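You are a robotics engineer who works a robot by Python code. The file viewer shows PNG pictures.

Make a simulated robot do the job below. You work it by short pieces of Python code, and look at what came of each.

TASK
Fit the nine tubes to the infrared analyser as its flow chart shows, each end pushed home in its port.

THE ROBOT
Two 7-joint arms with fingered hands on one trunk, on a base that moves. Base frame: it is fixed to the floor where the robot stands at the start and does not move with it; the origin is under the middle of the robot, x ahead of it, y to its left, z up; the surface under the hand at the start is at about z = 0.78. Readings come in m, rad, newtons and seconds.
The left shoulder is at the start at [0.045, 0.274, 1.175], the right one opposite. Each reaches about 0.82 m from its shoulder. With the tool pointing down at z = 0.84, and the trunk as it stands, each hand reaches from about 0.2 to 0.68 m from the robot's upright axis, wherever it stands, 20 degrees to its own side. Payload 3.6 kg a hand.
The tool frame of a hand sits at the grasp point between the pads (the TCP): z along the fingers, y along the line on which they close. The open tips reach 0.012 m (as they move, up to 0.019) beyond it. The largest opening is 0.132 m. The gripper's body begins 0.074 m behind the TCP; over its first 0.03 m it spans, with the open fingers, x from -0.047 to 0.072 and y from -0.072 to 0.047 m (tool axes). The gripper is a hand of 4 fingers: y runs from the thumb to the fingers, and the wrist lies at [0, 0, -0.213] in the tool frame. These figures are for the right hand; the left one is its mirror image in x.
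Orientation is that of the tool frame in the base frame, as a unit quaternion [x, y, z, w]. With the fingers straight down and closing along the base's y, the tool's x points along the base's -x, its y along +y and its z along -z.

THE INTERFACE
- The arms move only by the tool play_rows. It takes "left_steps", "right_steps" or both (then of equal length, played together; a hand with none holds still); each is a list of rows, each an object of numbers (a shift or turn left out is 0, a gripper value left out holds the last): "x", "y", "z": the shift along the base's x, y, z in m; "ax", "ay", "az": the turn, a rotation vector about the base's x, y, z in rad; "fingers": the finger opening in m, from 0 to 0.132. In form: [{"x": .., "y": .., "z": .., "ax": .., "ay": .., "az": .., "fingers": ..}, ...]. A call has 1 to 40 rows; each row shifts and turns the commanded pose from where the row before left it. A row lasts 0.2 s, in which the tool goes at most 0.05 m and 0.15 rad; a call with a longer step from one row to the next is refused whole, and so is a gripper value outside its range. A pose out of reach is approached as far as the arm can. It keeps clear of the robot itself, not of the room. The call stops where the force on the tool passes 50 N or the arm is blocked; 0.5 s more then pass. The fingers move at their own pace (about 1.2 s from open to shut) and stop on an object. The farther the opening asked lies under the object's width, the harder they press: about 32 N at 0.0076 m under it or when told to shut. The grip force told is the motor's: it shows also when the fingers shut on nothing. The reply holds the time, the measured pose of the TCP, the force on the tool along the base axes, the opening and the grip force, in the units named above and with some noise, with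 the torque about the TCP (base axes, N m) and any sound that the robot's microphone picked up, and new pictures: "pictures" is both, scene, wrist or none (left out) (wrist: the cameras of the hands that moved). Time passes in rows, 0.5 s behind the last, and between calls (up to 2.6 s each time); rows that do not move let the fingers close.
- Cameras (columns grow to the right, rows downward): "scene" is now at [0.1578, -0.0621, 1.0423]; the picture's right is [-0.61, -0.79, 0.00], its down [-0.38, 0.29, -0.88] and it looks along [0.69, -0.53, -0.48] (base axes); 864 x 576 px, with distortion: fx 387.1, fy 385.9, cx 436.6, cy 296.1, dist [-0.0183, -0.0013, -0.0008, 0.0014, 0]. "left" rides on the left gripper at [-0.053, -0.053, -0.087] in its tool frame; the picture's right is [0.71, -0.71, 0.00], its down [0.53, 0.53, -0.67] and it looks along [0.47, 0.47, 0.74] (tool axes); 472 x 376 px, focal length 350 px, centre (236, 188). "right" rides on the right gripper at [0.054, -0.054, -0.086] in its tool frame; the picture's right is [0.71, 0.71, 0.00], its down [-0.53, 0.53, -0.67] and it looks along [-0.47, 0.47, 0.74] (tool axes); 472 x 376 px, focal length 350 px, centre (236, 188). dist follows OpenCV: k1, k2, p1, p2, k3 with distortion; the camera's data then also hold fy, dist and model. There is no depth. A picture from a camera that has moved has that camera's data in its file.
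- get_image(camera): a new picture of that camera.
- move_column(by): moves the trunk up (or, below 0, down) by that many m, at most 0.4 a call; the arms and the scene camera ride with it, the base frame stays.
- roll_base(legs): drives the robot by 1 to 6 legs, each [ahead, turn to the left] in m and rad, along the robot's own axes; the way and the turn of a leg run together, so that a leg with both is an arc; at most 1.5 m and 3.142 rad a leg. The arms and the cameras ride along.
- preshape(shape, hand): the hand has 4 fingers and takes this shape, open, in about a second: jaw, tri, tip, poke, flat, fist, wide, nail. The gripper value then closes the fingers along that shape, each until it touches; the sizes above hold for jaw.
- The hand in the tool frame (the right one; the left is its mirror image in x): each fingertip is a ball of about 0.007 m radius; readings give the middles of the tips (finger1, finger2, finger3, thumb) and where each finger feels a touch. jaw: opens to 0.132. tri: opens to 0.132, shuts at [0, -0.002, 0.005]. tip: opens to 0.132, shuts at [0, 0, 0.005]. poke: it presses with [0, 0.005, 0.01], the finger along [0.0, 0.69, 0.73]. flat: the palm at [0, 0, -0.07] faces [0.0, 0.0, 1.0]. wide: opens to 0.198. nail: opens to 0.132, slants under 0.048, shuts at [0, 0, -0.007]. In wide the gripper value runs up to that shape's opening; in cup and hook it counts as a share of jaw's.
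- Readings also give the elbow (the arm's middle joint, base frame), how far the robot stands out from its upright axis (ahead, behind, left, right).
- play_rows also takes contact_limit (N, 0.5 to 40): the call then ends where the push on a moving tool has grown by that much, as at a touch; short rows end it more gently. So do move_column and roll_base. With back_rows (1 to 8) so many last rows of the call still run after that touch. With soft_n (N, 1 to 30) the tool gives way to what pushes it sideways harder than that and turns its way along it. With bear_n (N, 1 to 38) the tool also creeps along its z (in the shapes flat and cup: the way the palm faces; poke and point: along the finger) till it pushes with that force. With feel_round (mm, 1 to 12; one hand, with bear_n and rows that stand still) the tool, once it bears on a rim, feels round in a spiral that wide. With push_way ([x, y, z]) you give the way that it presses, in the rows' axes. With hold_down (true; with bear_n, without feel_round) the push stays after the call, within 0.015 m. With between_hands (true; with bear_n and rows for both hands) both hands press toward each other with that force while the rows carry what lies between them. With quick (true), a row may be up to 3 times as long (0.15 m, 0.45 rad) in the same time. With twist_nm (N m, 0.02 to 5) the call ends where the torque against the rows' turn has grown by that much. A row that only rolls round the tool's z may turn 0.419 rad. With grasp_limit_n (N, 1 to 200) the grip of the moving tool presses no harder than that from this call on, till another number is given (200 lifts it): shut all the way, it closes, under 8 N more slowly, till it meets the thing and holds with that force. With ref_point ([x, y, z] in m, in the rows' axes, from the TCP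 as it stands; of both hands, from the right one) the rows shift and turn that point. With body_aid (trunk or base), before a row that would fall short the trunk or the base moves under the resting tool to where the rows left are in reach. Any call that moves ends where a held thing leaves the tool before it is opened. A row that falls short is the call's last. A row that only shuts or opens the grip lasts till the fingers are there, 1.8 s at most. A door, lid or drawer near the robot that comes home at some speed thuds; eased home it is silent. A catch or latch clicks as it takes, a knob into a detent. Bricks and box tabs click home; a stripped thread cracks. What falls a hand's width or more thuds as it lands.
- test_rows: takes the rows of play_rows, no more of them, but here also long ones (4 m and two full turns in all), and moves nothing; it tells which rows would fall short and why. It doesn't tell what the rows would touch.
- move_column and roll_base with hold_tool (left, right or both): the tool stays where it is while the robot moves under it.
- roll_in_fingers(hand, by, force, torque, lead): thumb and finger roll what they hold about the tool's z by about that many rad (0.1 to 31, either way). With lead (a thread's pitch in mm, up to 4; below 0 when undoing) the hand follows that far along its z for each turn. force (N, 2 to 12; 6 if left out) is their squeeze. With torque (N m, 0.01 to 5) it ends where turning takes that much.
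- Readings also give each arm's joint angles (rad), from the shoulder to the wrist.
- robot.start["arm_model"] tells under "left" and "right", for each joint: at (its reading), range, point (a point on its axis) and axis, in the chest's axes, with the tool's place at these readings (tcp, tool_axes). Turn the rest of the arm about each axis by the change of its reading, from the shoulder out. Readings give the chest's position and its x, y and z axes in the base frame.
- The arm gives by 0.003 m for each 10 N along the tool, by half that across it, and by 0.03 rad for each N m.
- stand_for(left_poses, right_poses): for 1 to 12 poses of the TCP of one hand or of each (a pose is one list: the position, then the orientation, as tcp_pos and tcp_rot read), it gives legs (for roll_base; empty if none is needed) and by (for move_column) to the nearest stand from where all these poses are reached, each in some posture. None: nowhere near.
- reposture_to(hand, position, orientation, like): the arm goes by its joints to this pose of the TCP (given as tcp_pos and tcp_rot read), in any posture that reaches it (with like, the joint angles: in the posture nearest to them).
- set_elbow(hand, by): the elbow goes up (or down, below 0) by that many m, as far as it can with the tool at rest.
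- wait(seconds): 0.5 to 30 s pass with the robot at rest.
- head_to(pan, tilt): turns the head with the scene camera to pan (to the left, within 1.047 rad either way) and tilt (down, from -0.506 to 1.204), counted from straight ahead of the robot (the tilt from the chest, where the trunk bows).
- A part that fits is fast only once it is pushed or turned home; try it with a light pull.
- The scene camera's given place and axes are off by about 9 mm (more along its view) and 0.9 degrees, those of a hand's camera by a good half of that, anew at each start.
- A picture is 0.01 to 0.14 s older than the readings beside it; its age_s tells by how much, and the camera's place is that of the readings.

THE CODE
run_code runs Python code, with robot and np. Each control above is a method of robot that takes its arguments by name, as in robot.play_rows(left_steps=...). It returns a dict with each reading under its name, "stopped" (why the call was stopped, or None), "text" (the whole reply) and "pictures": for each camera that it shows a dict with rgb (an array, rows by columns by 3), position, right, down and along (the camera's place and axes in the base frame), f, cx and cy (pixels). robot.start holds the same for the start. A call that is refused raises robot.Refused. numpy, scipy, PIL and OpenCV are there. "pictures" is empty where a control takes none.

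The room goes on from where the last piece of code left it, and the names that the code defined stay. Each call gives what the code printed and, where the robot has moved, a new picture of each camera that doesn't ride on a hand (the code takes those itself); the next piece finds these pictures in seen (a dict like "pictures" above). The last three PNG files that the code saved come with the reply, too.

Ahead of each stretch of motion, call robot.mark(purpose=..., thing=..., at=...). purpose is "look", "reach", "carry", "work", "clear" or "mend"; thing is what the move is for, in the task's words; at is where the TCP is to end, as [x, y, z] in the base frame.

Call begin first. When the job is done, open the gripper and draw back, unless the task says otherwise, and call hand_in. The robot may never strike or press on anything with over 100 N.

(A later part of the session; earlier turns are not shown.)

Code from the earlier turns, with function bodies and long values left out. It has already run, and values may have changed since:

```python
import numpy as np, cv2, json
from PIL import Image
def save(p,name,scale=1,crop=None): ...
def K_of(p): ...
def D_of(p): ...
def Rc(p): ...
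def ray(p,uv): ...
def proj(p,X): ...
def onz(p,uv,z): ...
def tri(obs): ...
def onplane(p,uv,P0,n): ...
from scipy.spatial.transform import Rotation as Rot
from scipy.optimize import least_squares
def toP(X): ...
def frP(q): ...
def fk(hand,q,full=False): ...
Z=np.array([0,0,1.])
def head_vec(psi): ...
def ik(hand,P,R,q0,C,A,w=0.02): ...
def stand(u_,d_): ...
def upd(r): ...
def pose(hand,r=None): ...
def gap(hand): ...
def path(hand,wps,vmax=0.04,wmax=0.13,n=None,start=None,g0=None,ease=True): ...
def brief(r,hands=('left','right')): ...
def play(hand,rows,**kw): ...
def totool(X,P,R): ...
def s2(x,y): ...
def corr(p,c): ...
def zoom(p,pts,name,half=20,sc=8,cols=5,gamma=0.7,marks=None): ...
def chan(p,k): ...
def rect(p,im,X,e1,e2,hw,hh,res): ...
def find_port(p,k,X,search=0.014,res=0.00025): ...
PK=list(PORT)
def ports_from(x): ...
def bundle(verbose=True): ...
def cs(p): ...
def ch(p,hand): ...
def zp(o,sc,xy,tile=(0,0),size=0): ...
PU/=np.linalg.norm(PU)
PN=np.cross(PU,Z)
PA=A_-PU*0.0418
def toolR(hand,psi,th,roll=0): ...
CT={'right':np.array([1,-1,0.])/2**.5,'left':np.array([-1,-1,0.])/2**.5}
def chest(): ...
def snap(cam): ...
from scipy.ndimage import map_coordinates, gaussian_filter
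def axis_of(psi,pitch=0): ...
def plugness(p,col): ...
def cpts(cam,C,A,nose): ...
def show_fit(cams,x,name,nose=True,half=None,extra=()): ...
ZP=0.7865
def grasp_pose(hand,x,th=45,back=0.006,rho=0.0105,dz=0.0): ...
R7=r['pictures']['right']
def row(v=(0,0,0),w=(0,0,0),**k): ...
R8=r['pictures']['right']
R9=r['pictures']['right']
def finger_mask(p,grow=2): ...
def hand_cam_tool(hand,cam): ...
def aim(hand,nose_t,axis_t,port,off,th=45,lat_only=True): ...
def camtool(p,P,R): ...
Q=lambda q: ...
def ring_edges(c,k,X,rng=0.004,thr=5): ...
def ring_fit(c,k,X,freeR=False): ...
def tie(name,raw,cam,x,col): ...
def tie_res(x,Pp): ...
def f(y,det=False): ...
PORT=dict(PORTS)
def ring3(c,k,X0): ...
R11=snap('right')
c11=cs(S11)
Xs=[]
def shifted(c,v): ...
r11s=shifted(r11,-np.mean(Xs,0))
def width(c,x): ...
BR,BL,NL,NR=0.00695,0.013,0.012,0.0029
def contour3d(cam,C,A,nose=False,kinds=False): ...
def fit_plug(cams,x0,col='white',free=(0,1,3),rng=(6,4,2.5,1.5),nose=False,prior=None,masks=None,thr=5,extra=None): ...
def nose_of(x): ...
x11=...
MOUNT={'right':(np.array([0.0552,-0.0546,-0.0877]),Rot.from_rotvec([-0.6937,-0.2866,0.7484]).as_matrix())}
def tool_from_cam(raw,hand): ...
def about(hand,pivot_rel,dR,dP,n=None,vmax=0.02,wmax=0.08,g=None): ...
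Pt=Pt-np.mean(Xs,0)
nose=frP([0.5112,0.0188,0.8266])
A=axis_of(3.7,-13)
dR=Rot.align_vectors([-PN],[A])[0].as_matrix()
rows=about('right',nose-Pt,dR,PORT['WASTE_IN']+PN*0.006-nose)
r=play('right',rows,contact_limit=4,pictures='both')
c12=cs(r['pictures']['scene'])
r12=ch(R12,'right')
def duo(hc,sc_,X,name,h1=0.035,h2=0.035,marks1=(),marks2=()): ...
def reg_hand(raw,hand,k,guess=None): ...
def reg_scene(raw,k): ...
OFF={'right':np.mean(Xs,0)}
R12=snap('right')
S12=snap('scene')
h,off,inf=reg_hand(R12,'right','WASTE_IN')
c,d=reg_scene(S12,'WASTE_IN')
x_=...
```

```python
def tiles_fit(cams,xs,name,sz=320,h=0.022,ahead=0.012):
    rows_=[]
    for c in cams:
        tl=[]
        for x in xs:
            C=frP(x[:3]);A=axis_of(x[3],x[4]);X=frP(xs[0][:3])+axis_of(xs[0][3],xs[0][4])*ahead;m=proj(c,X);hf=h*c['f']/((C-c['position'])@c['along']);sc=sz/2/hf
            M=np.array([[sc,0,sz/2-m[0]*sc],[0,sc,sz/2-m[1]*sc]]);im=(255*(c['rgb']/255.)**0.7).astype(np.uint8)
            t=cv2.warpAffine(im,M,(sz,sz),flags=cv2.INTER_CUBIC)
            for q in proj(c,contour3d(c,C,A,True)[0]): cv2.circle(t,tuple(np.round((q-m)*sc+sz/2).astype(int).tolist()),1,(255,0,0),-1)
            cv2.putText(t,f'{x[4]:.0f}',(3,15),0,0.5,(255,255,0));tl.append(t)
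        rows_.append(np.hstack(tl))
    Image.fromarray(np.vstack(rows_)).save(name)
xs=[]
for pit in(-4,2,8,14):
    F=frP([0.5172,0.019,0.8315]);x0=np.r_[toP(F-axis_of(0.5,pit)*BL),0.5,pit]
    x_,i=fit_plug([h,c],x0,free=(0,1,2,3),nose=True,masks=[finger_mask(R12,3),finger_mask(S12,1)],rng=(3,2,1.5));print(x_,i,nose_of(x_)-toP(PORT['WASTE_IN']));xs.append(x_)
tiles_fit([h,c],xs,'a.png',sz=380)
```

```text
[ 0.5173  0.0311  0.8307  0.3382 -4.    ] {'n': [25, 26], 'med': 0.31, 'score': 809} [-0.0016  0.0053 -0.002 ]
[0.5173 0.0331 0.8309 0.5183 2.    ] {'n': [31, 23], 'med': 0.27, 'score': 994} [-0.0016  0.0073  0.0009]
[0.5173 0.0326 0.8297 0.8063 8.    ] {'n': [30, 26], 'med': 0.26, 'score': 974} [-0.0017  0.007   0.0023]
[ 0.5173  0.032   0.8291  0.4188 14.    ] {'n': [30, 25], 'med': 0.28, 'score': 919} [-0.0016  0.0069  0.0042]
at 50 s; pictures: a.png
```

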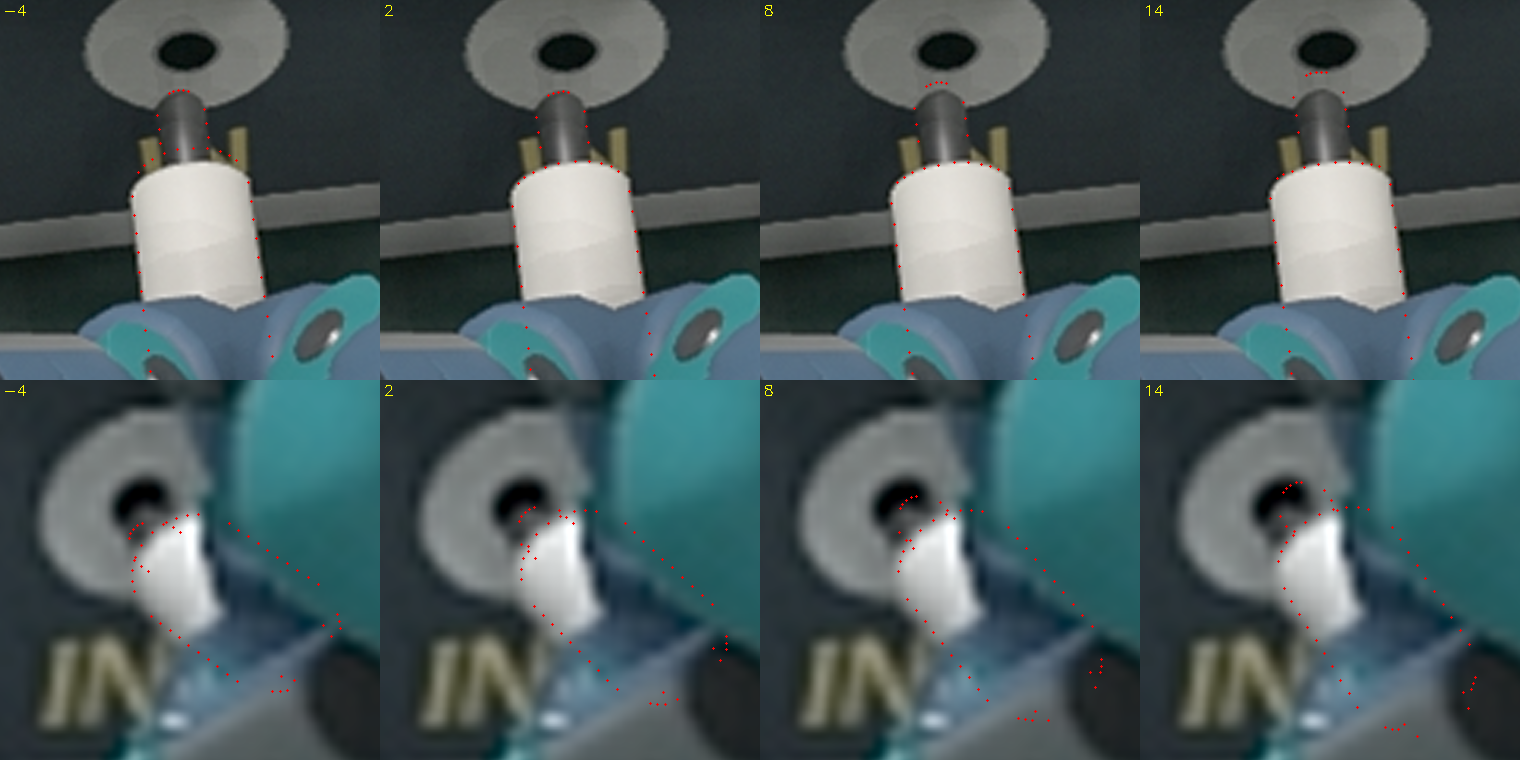

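```python
robot.mark(purpose="work",thing="white tube into WASTE IN",at=(PORT['WASTE_IN']+PN*0.032+Z*0.008).tolist())
cam0=np.array(R12['position'])
rows=[row(PU*0.0016-Z*0.0008-PN*0.003)]+[row(-PN*0.002)]*8
r=play('right',rows,contact_limit=4,pictures='both');print(r['right_fingertips'])
R13=snap('right');S13=snap('scene');print('moved',toP(PA+np.array(R13['position'])-cam0))
duo(ch(R13,'right'),cs(S13),PORT['WASTE_IN']+PN*0.01,'a.png')
```

```text
t 52.0 stopped: stopped in row 6 (right hand): the force on the tool changed by as much as was asked; the commanded pose now lies on the row's line, as far along as the tool got
right P [0.5209 0.0454 0.8368] F [-2.3, 1.4, 0.4] T [-0.02, 0.01, -0.02] gap 0.0021 grip 28.3 q [1.503, 0.813, -2.039, 1.573, -2.852, 0.84, 1.351]
  > right_touch: [-, [-0.0029, 0.0073, 0.0104], [-0.0075, 0.0036, 0.01], -]
  > right joints allow a turn about the tool's z of: [2.094, -4.712]
  > stopped in row 6 (right hand): the force on the tool changed by as much as was asked; the commanded pose now lies on the row's line, as far along as the tool got
[[0.0029, 0.0005, 0.0037], [0.0003, 0.0079, 0.0051], [-0.0099, -0.0002, 0.0037], [0.0009, -0.0029, 0.0041]]
moved [ 0.0014 -0.0063  0.    ]
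at 52 s; pictures: scene, a.png
```

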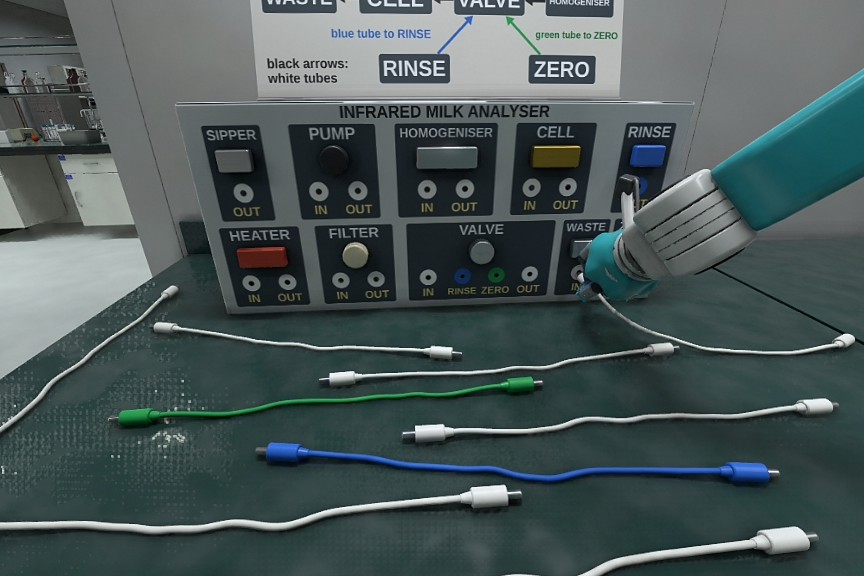

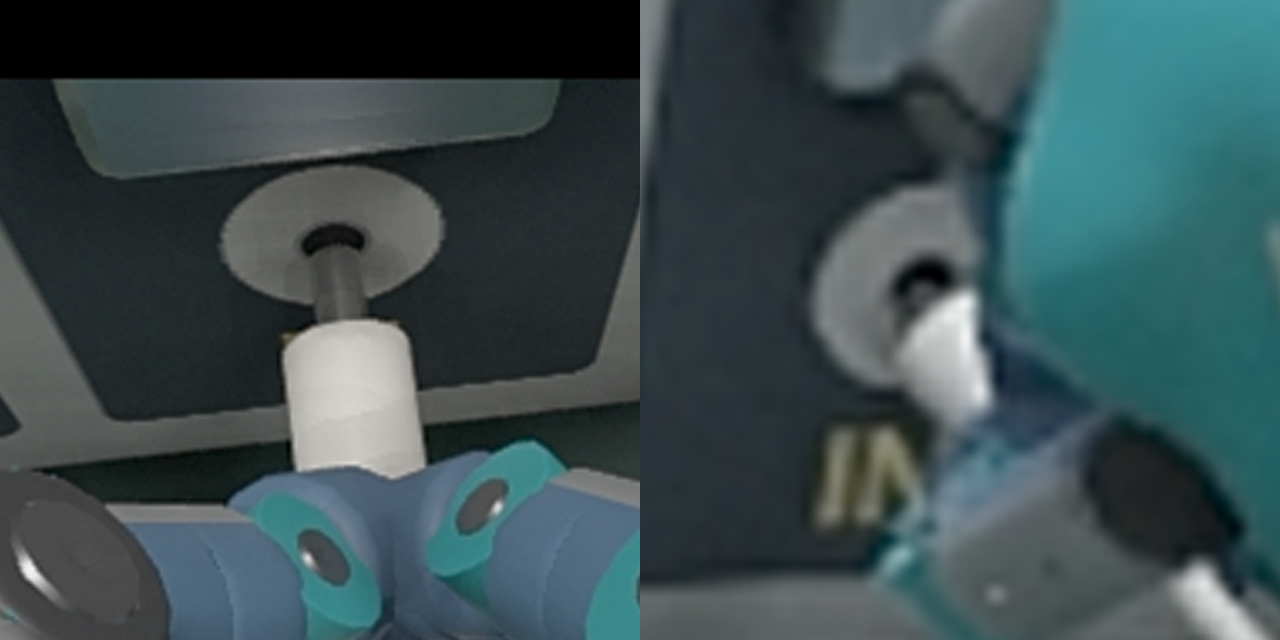

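```python
h,off,inf=reg_hand(R13,'right','WASTE_IN');c,d=reg_scene(S13,'WASTE_IN');print(toP(PA+off),inf,toP(PA+d))
xs=[]
for pit in(-3,0,3,6):
    F=frP([0.5187,0.0125,0.8295]);x0=np.r_[toP(F-axis_of(0.5,pit)*BL),0.5,pit]
    x_,i=fit_plug([h,c],x0,free=(0,1,2,3),nose=True,masks=[finger_mask(R13,3),finger_mask(S13,1)],rng=(4,3,2,1.5));print(x_,i,nose_of(x_)-toP(PORT['WASTE_IN']));xs.append(x_)
tiles_fit([h,c],xs,'a.png',sz=380,h=0.016,ahead=0.018)
```

```text
[ 0.0023  0.0003 -0.0002] (55, 0.04) [-0.      0.     -0.0001]
[ 0.5189  0.0266  0.8295  0.6129 -3.    ] {'n': [32, 24], 'med': 0.34, 'score': 853} [-0.0001  0.0008 -0.0027]
[0.5189 0.0264 0.8289 0.7462 0.    ] {'n': [32, 28], 'med': 0.27, 'score': 955} [-0.0001  0.0005 -0.002 ]
[0.5189 0.0262 0.828  0.3722 3.    ] {'n': [32, 27], 'med': 0.25, 'score': 959} [ 0.      0.0003 -0.0016]
[0.5189 0.026  0.8276 0.7445 6.    ] {'n': [31, 26], 'med': 0.27, 'score': 923} [-0.0001  0.0002 -0.0006]
at 52 s; pictures: a.png
```

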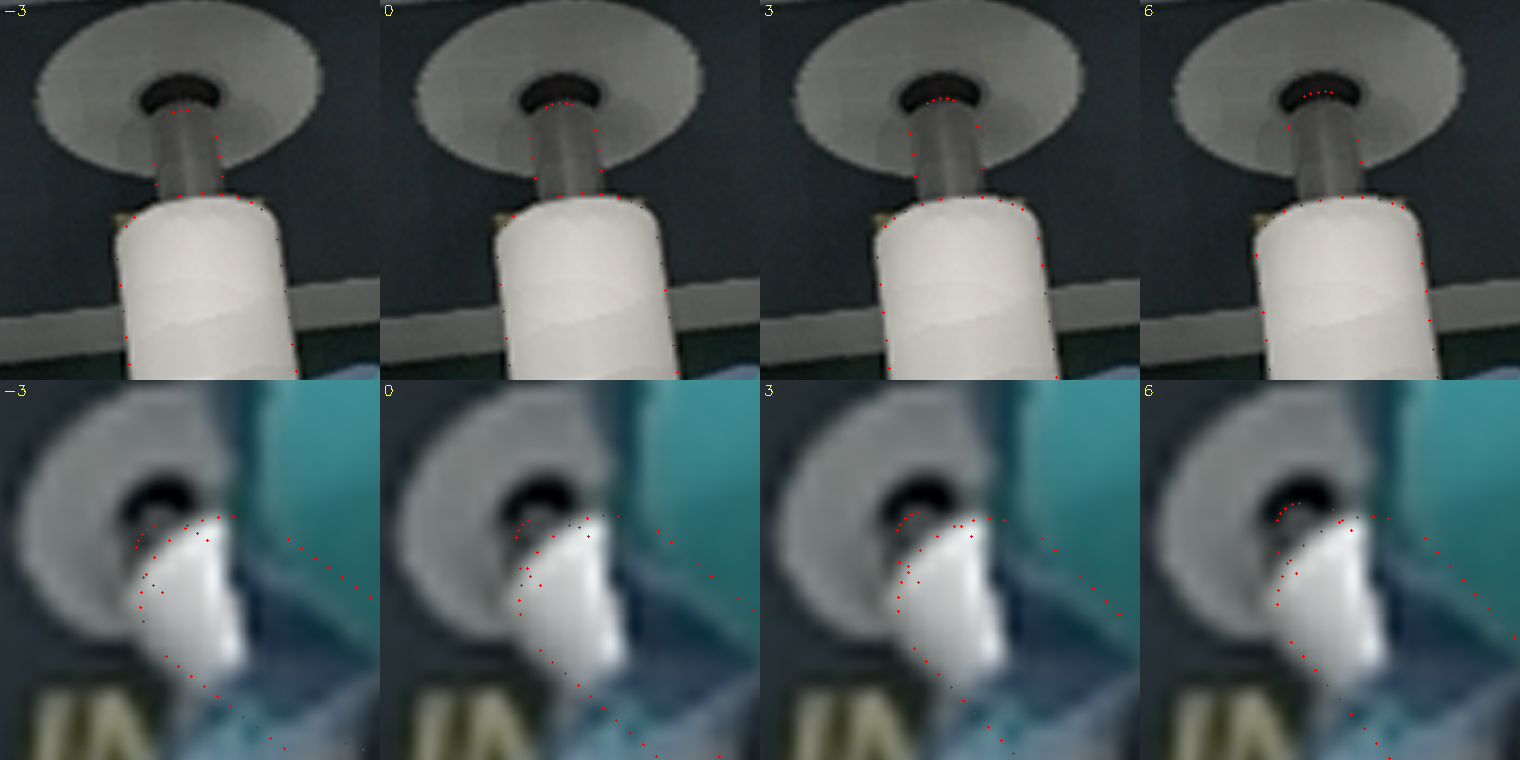

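```python
cam0=np.array(R13['position'])
rows=[row(PN*0.0015+Z*0.001),row(Z*0.001)]+[row(-PN*0.002)]*8
r=play('right',rows,contact_limit=8,pictures='both');print(r['right_fingertips'])
R14=snap('right');S14=snap('scene');print('moved',toP(PA+np.array(R14['position'])-cam0))
duo(ch(R14,'right'),cs(S14),PORT['WASTE_IN']+PN*0.01,'a.png')
```

```text
t 54.6 stopped: None
right P [0.5209 0.0338 0.8399] F [-6.3, 2.1, 2.4] T [0.03, 0.06, -0.04] gap 0.0015 grip 29.6 q [1.508, 0.798, -2.032, 1.52, -2.815, 0.801, 1.318]
  > right_touch: [-, [-0.0033, 0.0069, 0.01], [-0.0087, 0.0032, 0.0102], -]
  > right joints allow a turn about the tool's z of: [2.269, -4.887]
  > heard: snap
[[0.0029, 0.0005, 0.0037], [0.0003, 0.0079, 0.0051], [-0.0099, -0.0002, 0.0037], [0.0009, -0.0029, 0.0041]]
moved [-0.0008 -0.0135  0.0022]
at 55 s; pictures: scene, a.png
```

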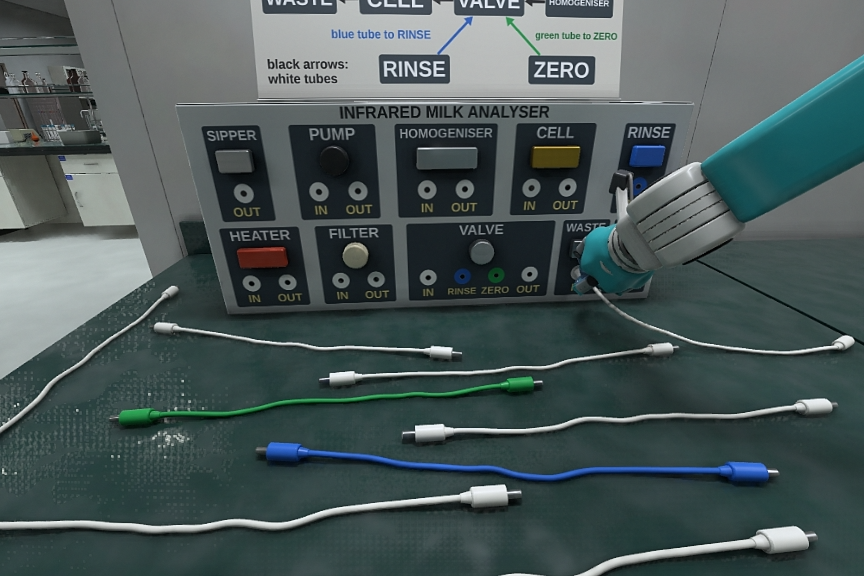

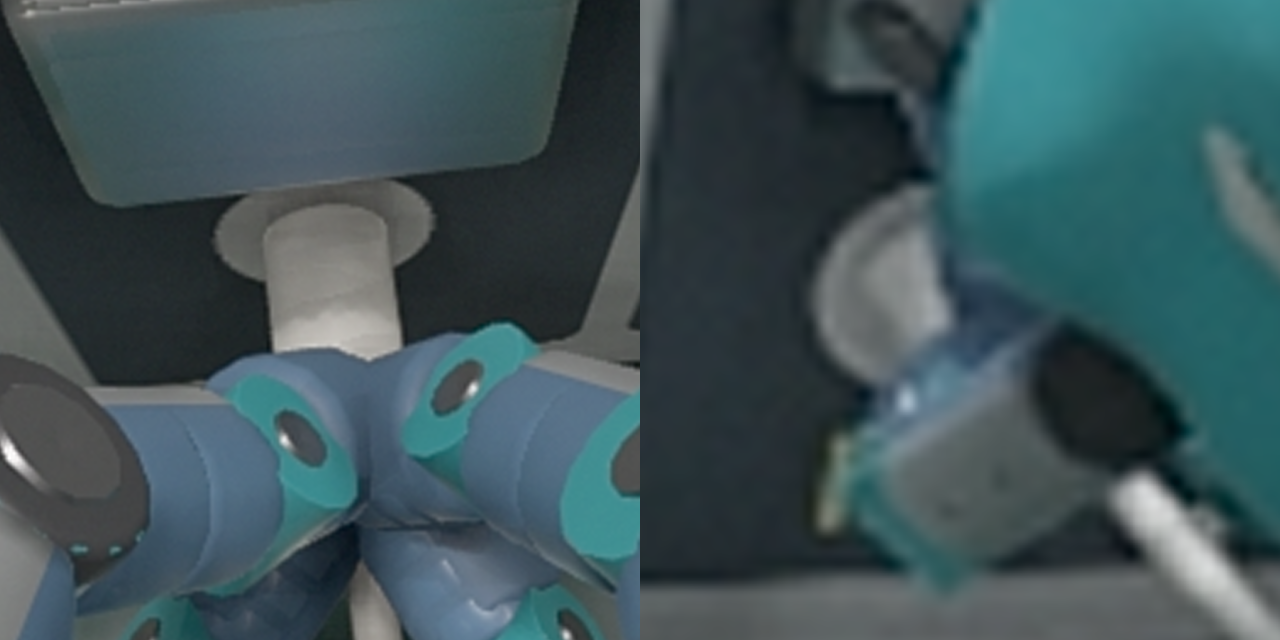

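```python
def cam_in_tool(hand):
    t,Rm=MOUNT[hand];c=CC[hand];return t+Rm@c[:3],Rm@Rot.from_rotvec(c[3:]).as_matrix()
def tool_cam(hand):
    t,Rm=cam_in_tool(hand);return dict(position=t,right=Rm[:,0],down=Rm[:,1],along=Rm[:,2],f=350.2,cx=236.,cy=188.)
tc=tool_cam('right');d_=ray(tc,(234.3,116));up_t=(CT['right']-np.array([0,0,1.]))/2**.5
TG={'right':tc['position']+d_*0.1255/-(d_@up_t)};print(TG, TG['right']@up_t)
def grasp_pose(hand,x,th=45):
    R=toolR(hand,x[3],th);return frP(x[:3])-R@TG[hand],R
def scene_plug(raw,uv,psi,col='white',uv_nose=None):
    c=cs(raw);X=onz(c,uv,ZP)
    if uv_nose is not None: v=onz(c,uv_nose,ZP)-X;psi=np.degrees(np.arctan2(v@-PU,v@-PN))
    x,i=fit_plug([c],np.r_[toP(X),psi,0],col=col,nose=True,rng=(4,3,2),prior=np.array([.01,.01,.01,3,3]));print('scene plug',x,i);return x
xs_=scene_plug(S14,(343,379),95,uv_nose=(319,381.5))
Pg,Rg=grasp_pose('right',xs_);Pg=Pg+PU*0.003
P,R=pose('right')
robot.mark(purpose="clear",thing="white tube in WASTE IN",at=(P+PN*0.03+Z*0.03).tolist())
rows=[row(fingers=0.022),row()]+path('right',[(P+PN*0.012+Z*0.012,R,None),(frP([0.47,0.10,0.895]),toolR('right',15,52),None),(frP([0.28,0.16,0.87]),toolR('right',75,45),None),(Pg+Z*0.035,Rg,None)],g0=0.022)
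print(len(rows),robot.test_rows(right_steps=rows)['text'].split('\n')[0])
```

```text
{'right': array([ 0.0034, -0.002 ,  0.0195])} -0.011088358800178834
scene plug [ 0.1904  0.1706  0.7865 95.6038  0.    ] {'n': [48], 'med': 0.21, 'score': 915}
19 every row is in reach
at 55 s; pictures: scene
```

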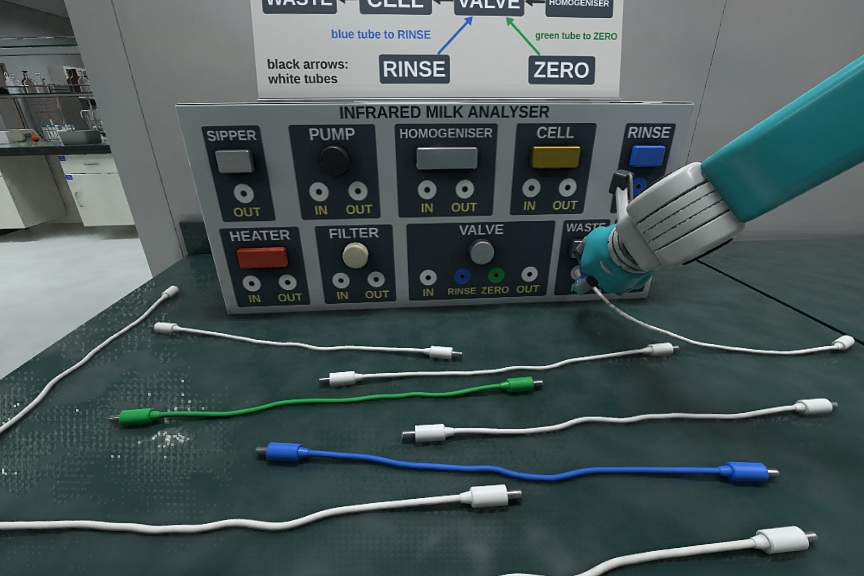

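```python
def release(hand,thing,up=0.022,back=0.016):
    P,R=pose(hand);T=P+PN*back+Z*up
    robot.mark(purpose="clear",thing=thing,at=T.tolist())
    dv=T-P
    return play(hand,[row(fingers=0.022),row(),row(dv*0.25),row(dv*0.4),row(dv*0.35)])
def hand_plug(hand,x,col='white',name='a.png',show=True):
    raw=snap(hand);c=ch(raw,hand);best=None
    for du,dd in((0,0),(.004,0),(-.004,0),(0,.004),(0,-.004)):
        x0=np.array(x,float);x0[0]+=du;x0[1]+=dd;x0[2]=ZH[hand]
        xx,i=fit_plug([c],x0,col=col,nose=True,masks=[finger_mask(raw,2)] if col!='blue' else None,rng=(8,5,3,1.5))
        if best is None or i['score']>best[1]['score']: best=(xx,i)
    xx,i=best;print('hand plug',xx,i)
    if show:
        im=cv2.resize((255*(raw['rgb']/255.)**0.8).astype(np.uint8),None,fx=1.5,fy=1.5,interpolation=cv2.INTER_CUBIC)
        for q in proj(c,contour3d(c,frP(xx[:3]),axis_of(xx[3],xx[4]),True)[0]): cv2.circle(im,tuple(np.round((q+.5)*1.5-.5).astype(int).tolist()),1,(255,0,0),-1)
        save(im,name)
    return xx,raw
ZH={'right':0.788,'left':0.787}
r=release('right',"white tube in WASTE IN")
robot.mark(purpose="reach",thing="white tube for VALVE to CELL",at=Pg.tolist())
rows=path('right',[(frP([0.47,0.10,0.895]),toolR('right',15,52),None),(frP([0.28,0.16,0.87]),toolR('right',75,45),None),(Pg+Z*0.035,Rg,None)])
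r=play('right',rows);print(r['right_fingertips'])
xh,RH=hand_plug('right',xs_+[0.003,0,0,0,0])
```

```text
t 57.5 stopped: None
right P [0.521  0.0461 0.8616] F [-0.1, 0.2, 0.2] T [0.0, 0.01, 0.02] gap 0.0223 grip 0.1 q [1.55, 0.855, -2.025, 1.627, -2.798, 0.848, 1.3]
  > right joints allow a turn about the tool's z of: [2.269, -4.887]
t 61.3 stopped: None
right P [0.2114 0.1689 0.8319] F [-0.5, 0.3, 0.8] T [0.0, 0.03, -0.02] gap 0.0223 grip 0.0 q [1.751, 0.248, -2.391, 1.094, -2.548, -0.663, 0.358]
  > right joints allow a turn about the tool's z of: [2.793, -3.491]
[[0.0176, -0.0001, 0.0052], [-0.0005, 0.018, 0.0044], [-0.0181, 0.0, 0.0054], [0.0005, -0.0175, 0.0048]]
hand plug [ 0.1929  0.1715  0.788  93.4918  0.    ] {'n': [43], 'med': 0.2, 'score': 758}
at 61 s; pictures: scene, a.png
```

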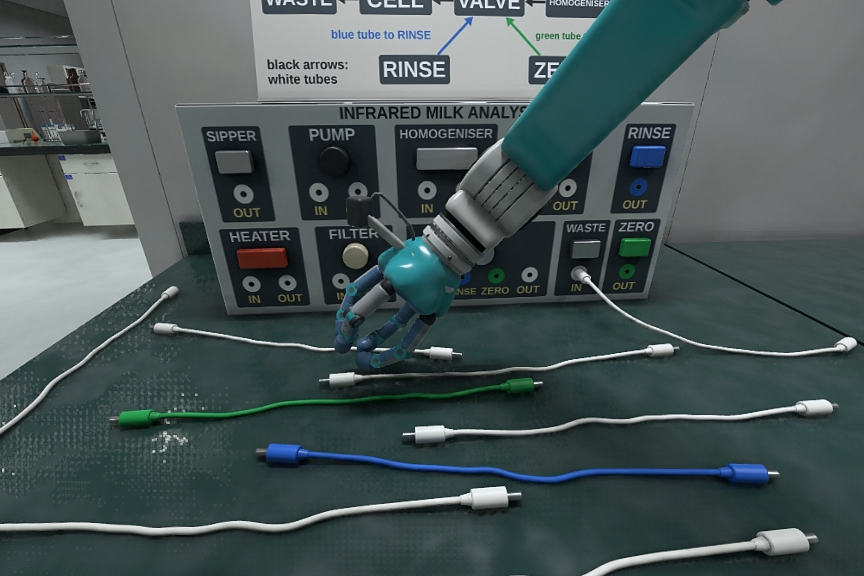

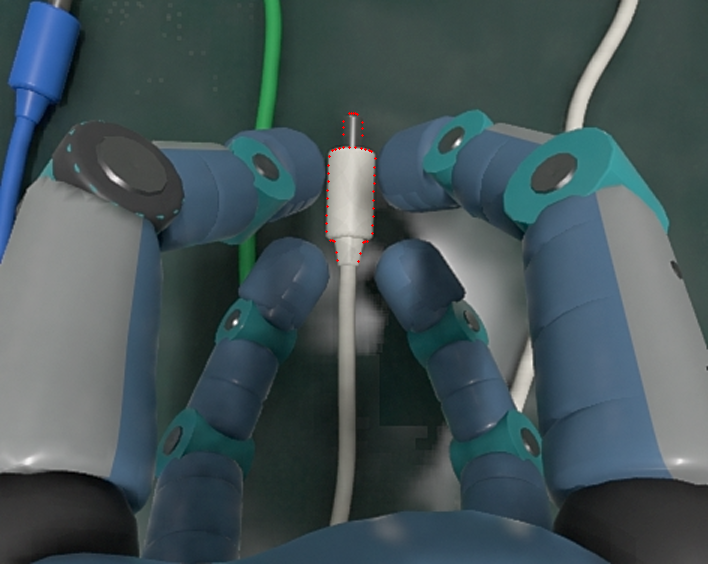

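```python
Pt13,Rt13=tool_from_cam(R13,'right');OFF['right']=PU*0.0022+PN*0.0002-Z*0.001
NOSE={'right':totool(PORT['WASTE_IN']+OFF['right']+PN*0.0004-Z*0.0019,Pt13,Rt13)};AX={'right':axis_of(0.5,2)@Rt13};print(NOSE,AX)
def rel_rows(hand,raw,wps,**kw):
    """rows to poses given in the camera-derived frame"""
    return path(hand,wps,start=tool_from_cam(raw,hand),**kw)
def descend(hand,raw,x,fwd=0.0):
    Pg,Rg=grasp_pose(hand,x);Pg=Pg+head_vec(x[3])*fwd
    rows=rel_rows(hand,raw,[(Pg+Z*0.014,Rg,None)],ease=False,vmax=0.008,wmax=0.05)+[row(-Z*0.005)]*2+[row(-Z*0.003)]*4
    r=play(hand,rows,contact_limit=3,pictures='wrist');return r
def shut(hand):
    r=play(hand,[row(fingers=0.0),row(),row(),row()],bear_n=5,push_way=[0,0,-1],grasp_limit_n=30,pictures='wrist');print(r[hand+'_fingertips']);return r
def side_by_side(ims,name,sc=1.3):
    save(np.hstack([cv2.resize((255*((p['rgb'] if isinstance(p,dict) else p)/255.)**0.8).astype(np.uint8),None,fx=sc,fy=sc,interpolation=cv2.INTER_CUBIC) for p in ims]),name)
r=descend('right',RH,xh);Ra=r['pictures']['right']
ca=ch(Ra,'right');xx,i=fit_plug([ca],xh,nose=True,masks=[finger_mask(Ra,2)]);print(proj(ca,frP(xx[:3])),xx,ca['position'][2])
r=shut('right');Rb=r['pictures']['right']
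side_by_side([Ra,Rb],'a.png')
```

```text
{'right': array([ 0.009 , -0.0169,  0.0414])} {'right': array([ 0.3362, -0.5093,  0.7922])}
t 63.7 stopped: stopped in row 9 (right hand): the force on the tool changed by as much as was asked; the commanded pose now lies on the row's line, as far along as the tool got
right P [0.2091 0.1702 0.7995] F [-0.1, -0.7, 1.5] T [-0.02, 0.01, -0.02] gap 0.0225 grip 0.1 q [1.677, 0.22, -2.382, 1.054, -2.532, -0.606, 0.319]
  > right_touch: [-, [-0.0046, 0.021, 0.0085], [-0.0223, 0.0044, 0.0092], -]
  > right joints allow a turn about the tool's z of: [2.793, -3.491]
  > stopped in row 9 (right hand): the force on the tool changed by as much as was asked; the commanded pose now lies on the row's line, as far along as the tool got
[231.996  115.7052] [ 0.1919  0.1723  0.788  93.7603  0.    ] 0.9129052590305397
t 65.7 stopped: None
right P [0.2096 0.1686 0.798 ] F [-0.2, -1.2, 5.0] T [0.04, 0.01, 0.01] gap 0.001 grip 4.8 q [1.672, 0.218, -2.382, 1.047, -2.532, -0.609, 0.316]
  > right_touch: [-, [-0.0019, 0.0058, 0.0073], [-0.0069, 0.0016, 0.0067], -]
  > right joints allow a turn about the tool's z of: [2.793, -3.491]
[[0.0069, 0.0004, 0.0058], [0.0, 0.0089, 0.0053], [-0.0108, -0.0006, 0.0057], [0.0001, -0.006, 0.0048]]
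at 66 s; pictures: scene, a.png
```

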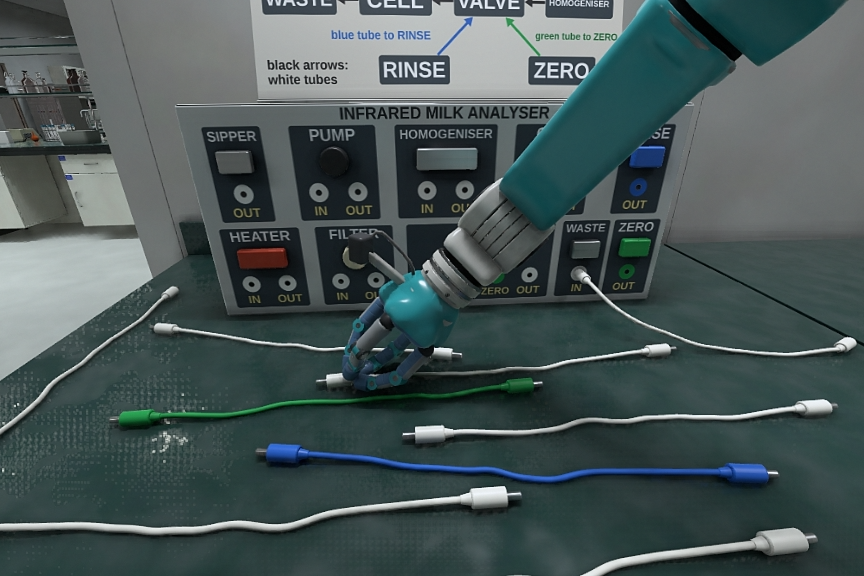

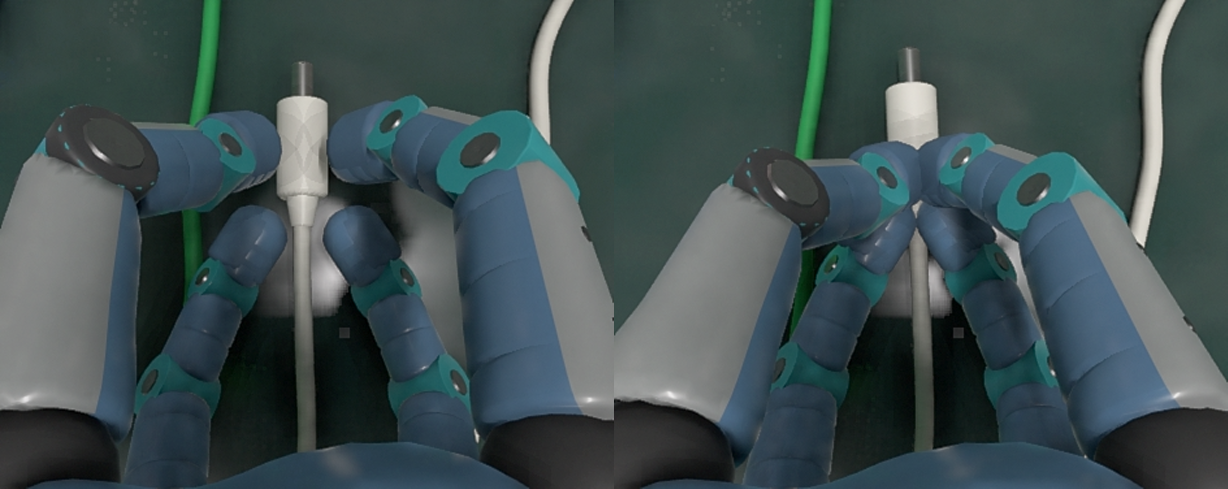

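```python
def aim(hand,port,off,th=58,yaw=-3.0,nose=None):
    R=toolR(hand,yaw,th);return PORT[port]+OFF[hand]+PN*off-R@(NOSE[hand] if nose is None else nose),R
Pi,Ri=aim('right','VAL_OUT',0.016)
robot.mark(purpose="carry",thing="white tube to VALVE OUT",at=Pi.tolist())
P,R=pose('right')
r=play('right',path('right',[(P+Z*0.02,R,None),(frP([0.25,0.16,0.86]),toolR('right',88,47),None)],vmax=0.025),pictures='both');print(r['right_fingertips'])
Ra=r['pictures']['right'];c=cs(r['pictures']['scene'])
duo(ch(Ra,'right'),c,pose('right')[0]+head_vec(88)*0.02-Z*0.01,'a.png')
```

```text
t 67.3 stopped: None
right P [0.2492 0.1613 0.8589] F [-0.1, -0.1, 0.9] T [-0.01, -0.01, 0.01] gap 0.0009 grip 5.3 q [1.803, 0.412, -2.361, 1.295, -2.478, -0.555, 0.3]
  > right_touch: [-, [-0.001, 0.006, 0.0069], [-0.0071, 0.0019, 0.007], -]
  > right joints allow a turn about the tool's z of: [2.793, -3.491]
[[0.0064, 0.0001, 0.0055], [0.0, 0.0089, 0.0053], [-0.0108, -0.0006, 0.0057], [0.0001, -0.006, 0.0048]]
at 67 s; pictures: scene, a.png
```

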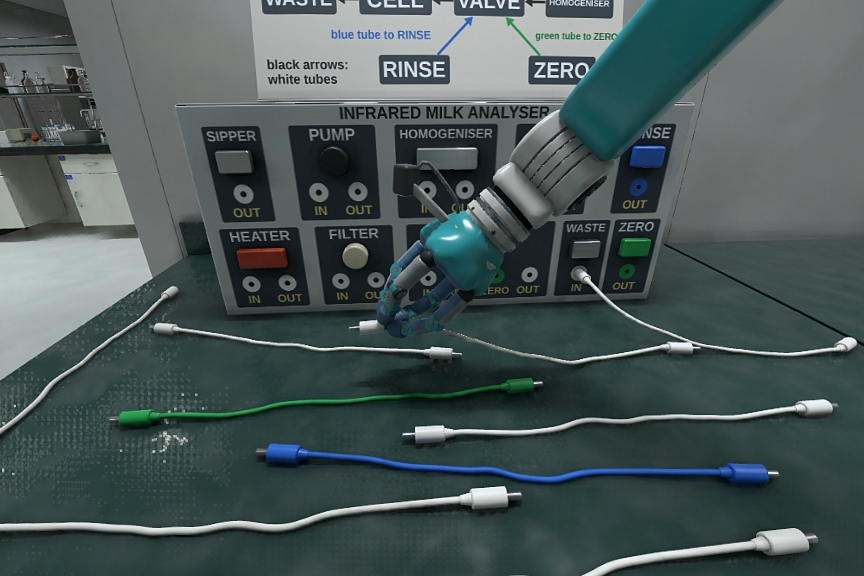

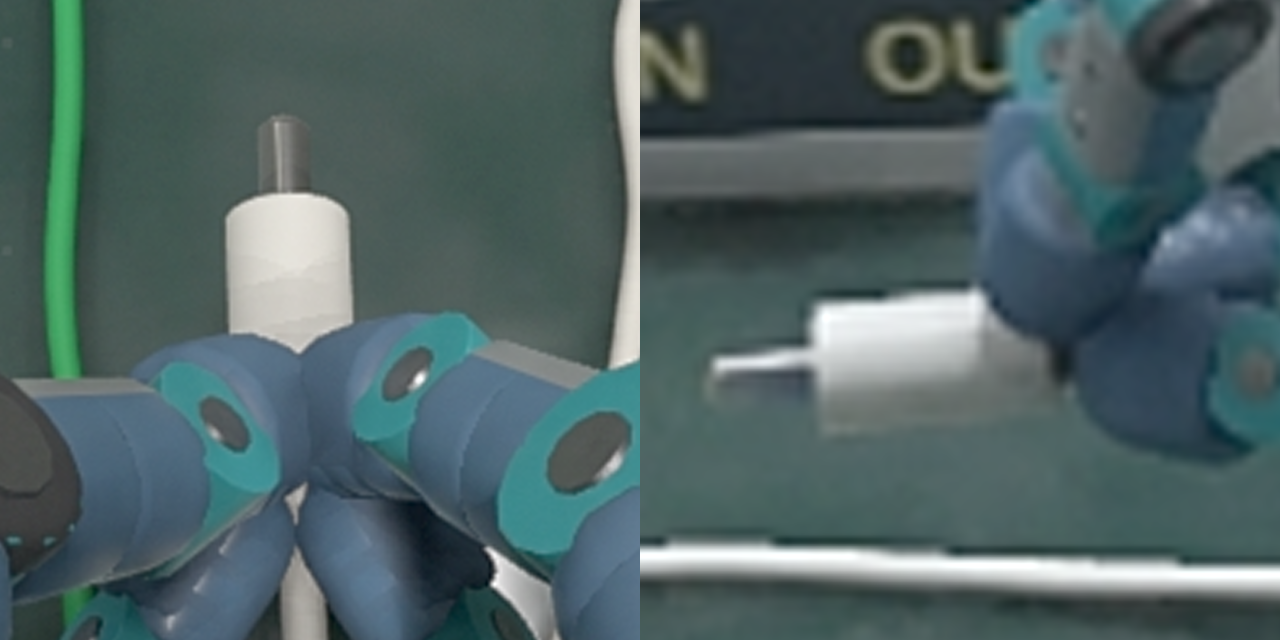

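```python
def fit_multi(cams,raws,x0,col='white',pits=(-16,-10,-4,2,8),shifts=(0,),prior=None,extra=None):
    """x0 holds the middle of the front face; tries several pitches"""
    out=[];masks=[finger_mask(w,3 if w['rgb'].shape[1]<500 else 1) for w in raws]
    for pit in pits:
      for sh in shifts:
        A=axis_of(x0[3],x0[4]+pit);xi=np.r_[toP(frP(x0[:3])+A*(sh-BL)),x0[3],x0[4]+pit]
        x_,i=fit_plug(cams,xi,col=col,free=(0,1,2,3),nose=True,masks=masks,rng=(7,4,2),prior=prior,extra=extra)
        x_,i=fit_plug(cams,x_,col=col,free=(0,1,2,3,4),nose=True,masks=masks,rng=(1.5,1.2),prior=np.array([.02,.02,.02,30,3]),extra=extra)
        out.append((i['score'],x_,i))
    out.sort(key=lambda t:-t[0]);return out
def front_guess(hand,raw,hc,col='white'):
    """front face of the held plug, from the plug's colour in the hand picture"""
    g=plugness(raw,col);sub=g[30:125,190:280];m=(sub>0.62*np.percentile(sub,97)).astype(np.uint8)
    m=cv2.morphologyEx(m,cv2.MORPH_OPEN,np.ones((5,19),np.uint8));n_,lab,st,ce=cv2.connectedComponentsWithStats(m)
    cand=[k for k in range(1,n_) if st[k,2]<56 and st[k,4]>300];k=max(cand,key=lambda k:st[k,1]+st[k,3])
    ys,xs=np.nonzero(lab==k);y0=ys.min();uv=(190+xs[ys<y0+12].mean(),30+y0+8)
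    d=ray(hc,uv);return hc['position']+d*0.126/(d@hc['along']),uv
Sa=snap('scene');Ra=snap('right');c=cs(Sa);h=shifted(ch(Ra,'right'),-OFF['right']*[1,1,0]-Z*0.001)
F,uv=front_guess('right',Ra,h);print(uv)
out=fit_multi([h,c],[Ra,Sa],np.r_[toP(F),90,0])
for o in out: print(o)
x_=out[0][1];show_fit([h,c],x_,'a.png')
Pt,Rt=tool_from_cam(Ra,'right');Pt=Pt+(h['position']-ch(Ra,'right')['position'])
nt=totool(frP(nose_of(x_)),Pt,Rt);at=axis_of(x_[3],x_[4])@Rt;print(nt,at)
```

```text
(np.float64(229.73134328358208), np.int64(75))
(1024, array([ 0.2274,  0.1636,  0.8457, 90.5573, -3.7055]), {'n': [29, 33], 'med': 0.13, 'score': 1024})
(995, array([ 0.2275,  0.164 ,  0.8459, 85.3854, -4.9479]), {'n': [29, 37], 'med': 0.2, 'score': 995})
(951, array([ 0.2274,  0.1636,  0.8458, 91.0198, -6.8468]), {'n': [29, 31], 'med': 0.22, 'score': 951})
(900, array([ 0.2275,  0.1641,  0.846 , 86.9359, -5.6906]), {'n': [29, 33], 'med': 0.21, 'score': 900})
(735, array([ 0.2275,  0.1643,  0.846 , 84.9153,  6.6976]), {'n': [26, 27], 'med': 0.38, 'score': 735})
[ 0.0147 -0.0167  0.0402] [ 0.4201 -0.4783  0.7712]
at 67 s; pictures: a.png
```

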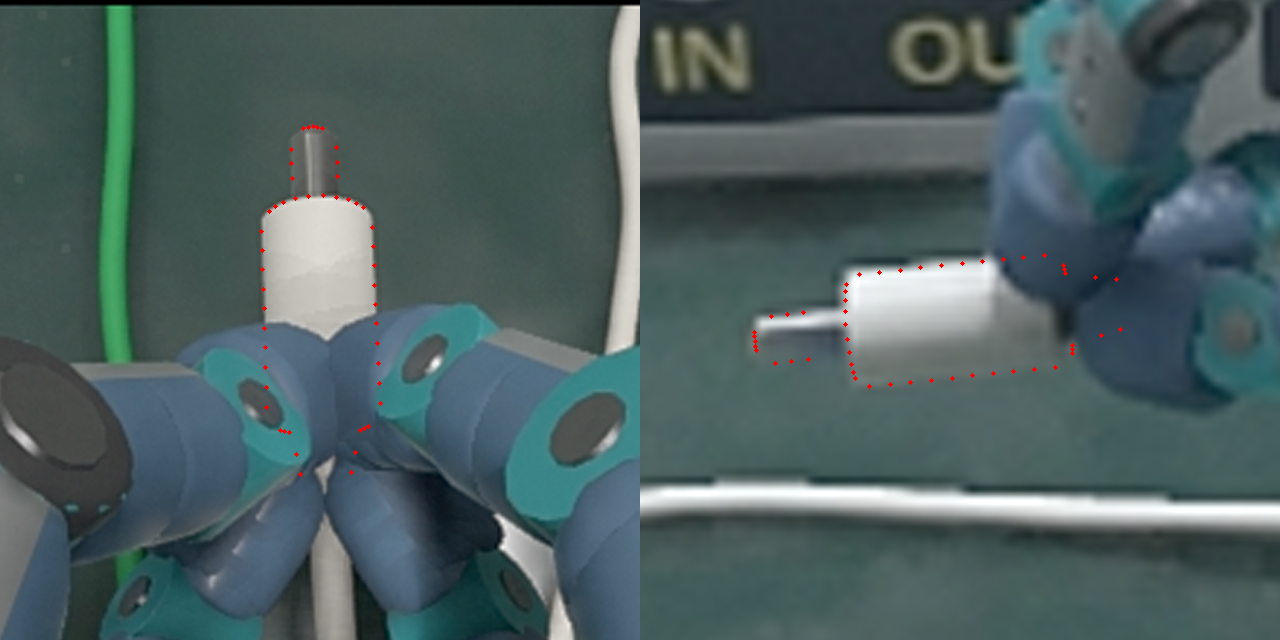

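```python
def aim2(hand,port,off,nt,at,dpitch=0.0,dyaw=0.0):
    """hand pose that squares the held plug to the panel"""
    def f(y): 
        A=toolR(hand,y[0],y[1])@at;return [A@PU*57.3+dyaw,A[2]*57.3-dpitch]
    y=least_squares(f,[0,52]).x;R=toolR(hand,*y)
    return PORT[port]+OFF[hand]+PN*off-R@nt,R,y
def look_port(hand,port,col='white',x_prev=None,pits=(-8,-3,2,7),name='a.png',use_scene=True):
    raw=snap(hand);S=snap('scene');h0,off,inf=reg_hand(raw,hand,port);c,d=reg_scene(S,port)
    print('ring',None if off is None else toP(PA+off)*1e3,inf,'scene',toP(PA+d)*1e3)
    if off is None or inf[0]<25: off=OFF[hand].copy()
    hc=ch(raw,hand);v=PORT[port]+off-hc['position'];v/=np.linalg.norm(v)
    off=off+v*0.5*((OFF[hand]-off)@v)*(abs((OFF[hand]-off)@v)<0.004)   # ring size alone is a noisy range
    h=shifted(hc,-off)
    F,uv=front_guess(hand,raw,h,col)
    cams,raws=([h,c],[raw,S]) if use_scene else ([h],[raw])
    out=fit_multi(cams,raws,np.r_[toP(F),0,0],col=col,pits=pits)
    for sc_,x_,i in out[:4]: print(sc_,x_[3:].round(1),i['n'],i['med'],'nose-port mm',((nose_of(x_)-toP(PORT[port]))*1e3).round(1))
    x_=out[0][1];show_fit([h,c],x_,name,extra=[PORT[port]])
    globals()['LP']=dict(raw=raw,S=S,h=h,c=c,off=off,out=out,x=x_,port=port,hand=hand)
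    return x_
Pi,Ri,y=aim2('right','VAL_OUT',0.010,nt,at);print(y,toP(Pi))
rows=rel_rows('right',Ra,[(frP([0.35,0.13,0.885]),toolR('right',50,49),None),(Pi+PN*0.025+Z*0.008,toolR('right',y[0]+5,y[1]),None),(Pi,Ri,None)],vmax=0.03)
print(robot.test_rows(right_steps=rows)['text'].split('\n')[0])
r=play('right',rows);print(r['right_fingertips'])
x_=look_port('right','VAL_OUT')
```

```text
[-2.3572 50.518 ] [0.4457 0.0561 0.8383]
every row is in reach
t 70.7 stopped: None
right P [0.4461 0.0542 0.8396] F [-0.3, -0.2, -1.1] T [-0.01, 0.0, -0.01] gap 0.0004 grip 6.3 q [1.18, 0.742, -1.445, 1.564, -2.765, 1.023, 0.771]
  > right_touch: [-, [-0.0014, 0.0053, 0.0082], [-0.0076, 0.0009, 0.0072], -]
  > right joints allow a turn about the tool's z of: [2.443, -4.712]
[[0.0064, 0.0001, 0.0055], [-0.0006, 0.0083, 0.0052], [-0.0094, 0.0004, 0.0053], [0.0001, -0.006, 0.0048]]
ring [ 1.2433 -1.6644 -0.2928] (50, 0.02) scene [-0.0046 -0.      0.0128]
1012 [3.3 2.4] [31, 22] 0.17 nose-port mm [-2.6  7.2 -1.3]
991 [3.3 2.5] [31, 20] 0.17 nose-port mm [-2.5  7.3 -1.2]
885 [3.5 0. ] [31, 21] 0.17 nose-port mm [-2.6  7.6 -1.6]
807 [-4.3  1.5] [34, 19] 0.42 nose-port mm [-0.1  7.5 -1.2]
at 71 s; pictures: scene, a.png
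```

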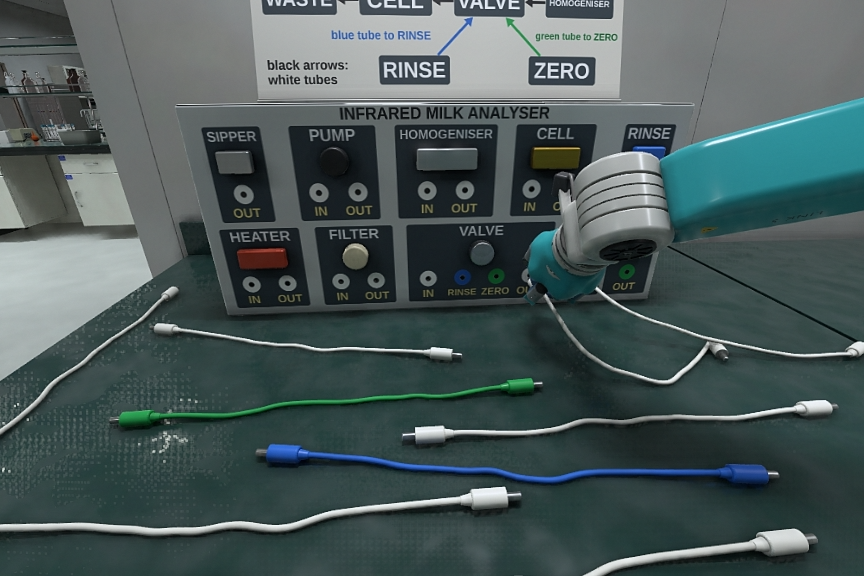

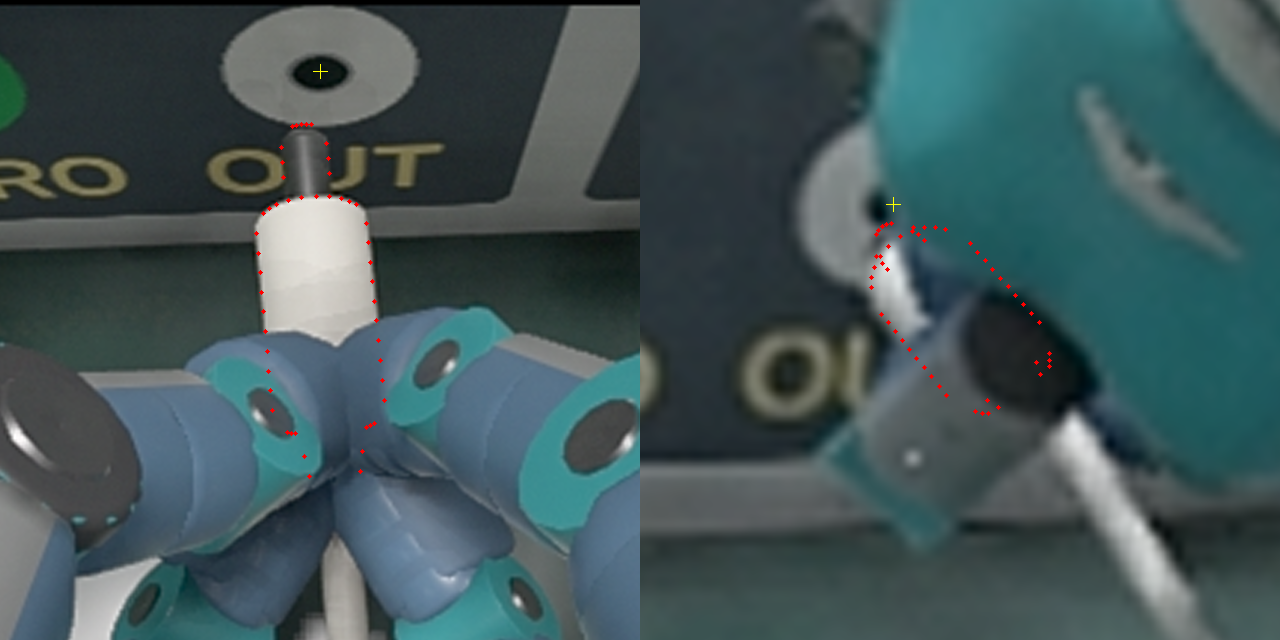

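```python
def insert(thing,x=None,corr_mm=None,lim=9,extra=0.004,gap_=0.003,turn=True):
    hand,port=LP['hand'],LP['port'];x=LP['x'] if x is None else x
    nose=frP(nose_of(x)) if corr_mm is None else frP(toP(PORT[port])+np.array(corr_mm)*1e-3)
    Pt,Rt=tool_from_cam(LP['raw'],hand);Pt=Pt-LP['off']
    dR=Rot.align_vectors([-PN],[axis_of(x[3],x[4])])[0].as_matrix()
    if not turn or Rot.from_matrix(dR).magnitude()<0.025: dR=np.eye(3)
    dist=(nose-PORT[port])@PN;g=min(gap_,dist) if dist>0.0015 else 0.0015
    dP=PORT[port]+PN*g-nose;piv=nose-Pt
    dT=piv+dP-dR@piv;w=Rot.from_matrix(dR).as_rotvec();N=max(2,int(np.ceil(np.linalg.norm(w)/0.04)))
    rows=[row(dT/N,w/N)]*N+[row(-PN*0.0015)]*3+[row(-PN*(g+NL+extra-0.0045)/5)]*5
    robot.mark(purpose="work",thing=thing,at=(pose(hand)[0]+dT-PN*(g+NL)).tolist())
    r=play(hand,rows,contact_limit=lim);print(r[hand+'_fingertips'])
    raw=snap(hand);S=snap('scene');P2,R2_=tool_from_cam(raw,hand)
    print('nose moved to (if fixed in hand) mm',((toP(P2-LP['off']+R2_@Rt.T@piv)-toP(PORT[port]))*1e3).round(1))
    duo(shifted(ch(raw,hand),-LP['off']),cs(S),PORT[port]+PN*0.01,'a.png')
    return r
x_=LP['out'][2][1].copy();x_[3]=3.3
r=insert("white tube into VALVE OUT",x_,corr_mm=[-2.6,7.5,-1.6])
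```

```text
t 73.6 stopped: None
right P [0.4453 0.0347 0.8421] F [-7.1, 1.6, 0.8] T [0.02, 0.09, 0.02] gap 0.0005 grip 8.8 q [1.197, 0.684, -1.429, 1.45, -2.724, 1.026, 0.752]
  > right_touch: [-, [-0.002, 0.0061, 0.0081], [-0.0074, 0.0019, 0.0067], -]
  > right joints allow a turn about the tool's z of: [2.443, -4.712]
  > heard: snap
[[0.0064, 0.0001, 0.0055], [-0.0006, 0.0083, 0.0052], [-0.0094, 0.0004, 0.0053], [-0.0001, -0.0048, 0.0047]]
nose moved to (if fixed in hand) mm [ -0.  -12.4  -1.1]
at 74 s; pictures: scene, a.png
```

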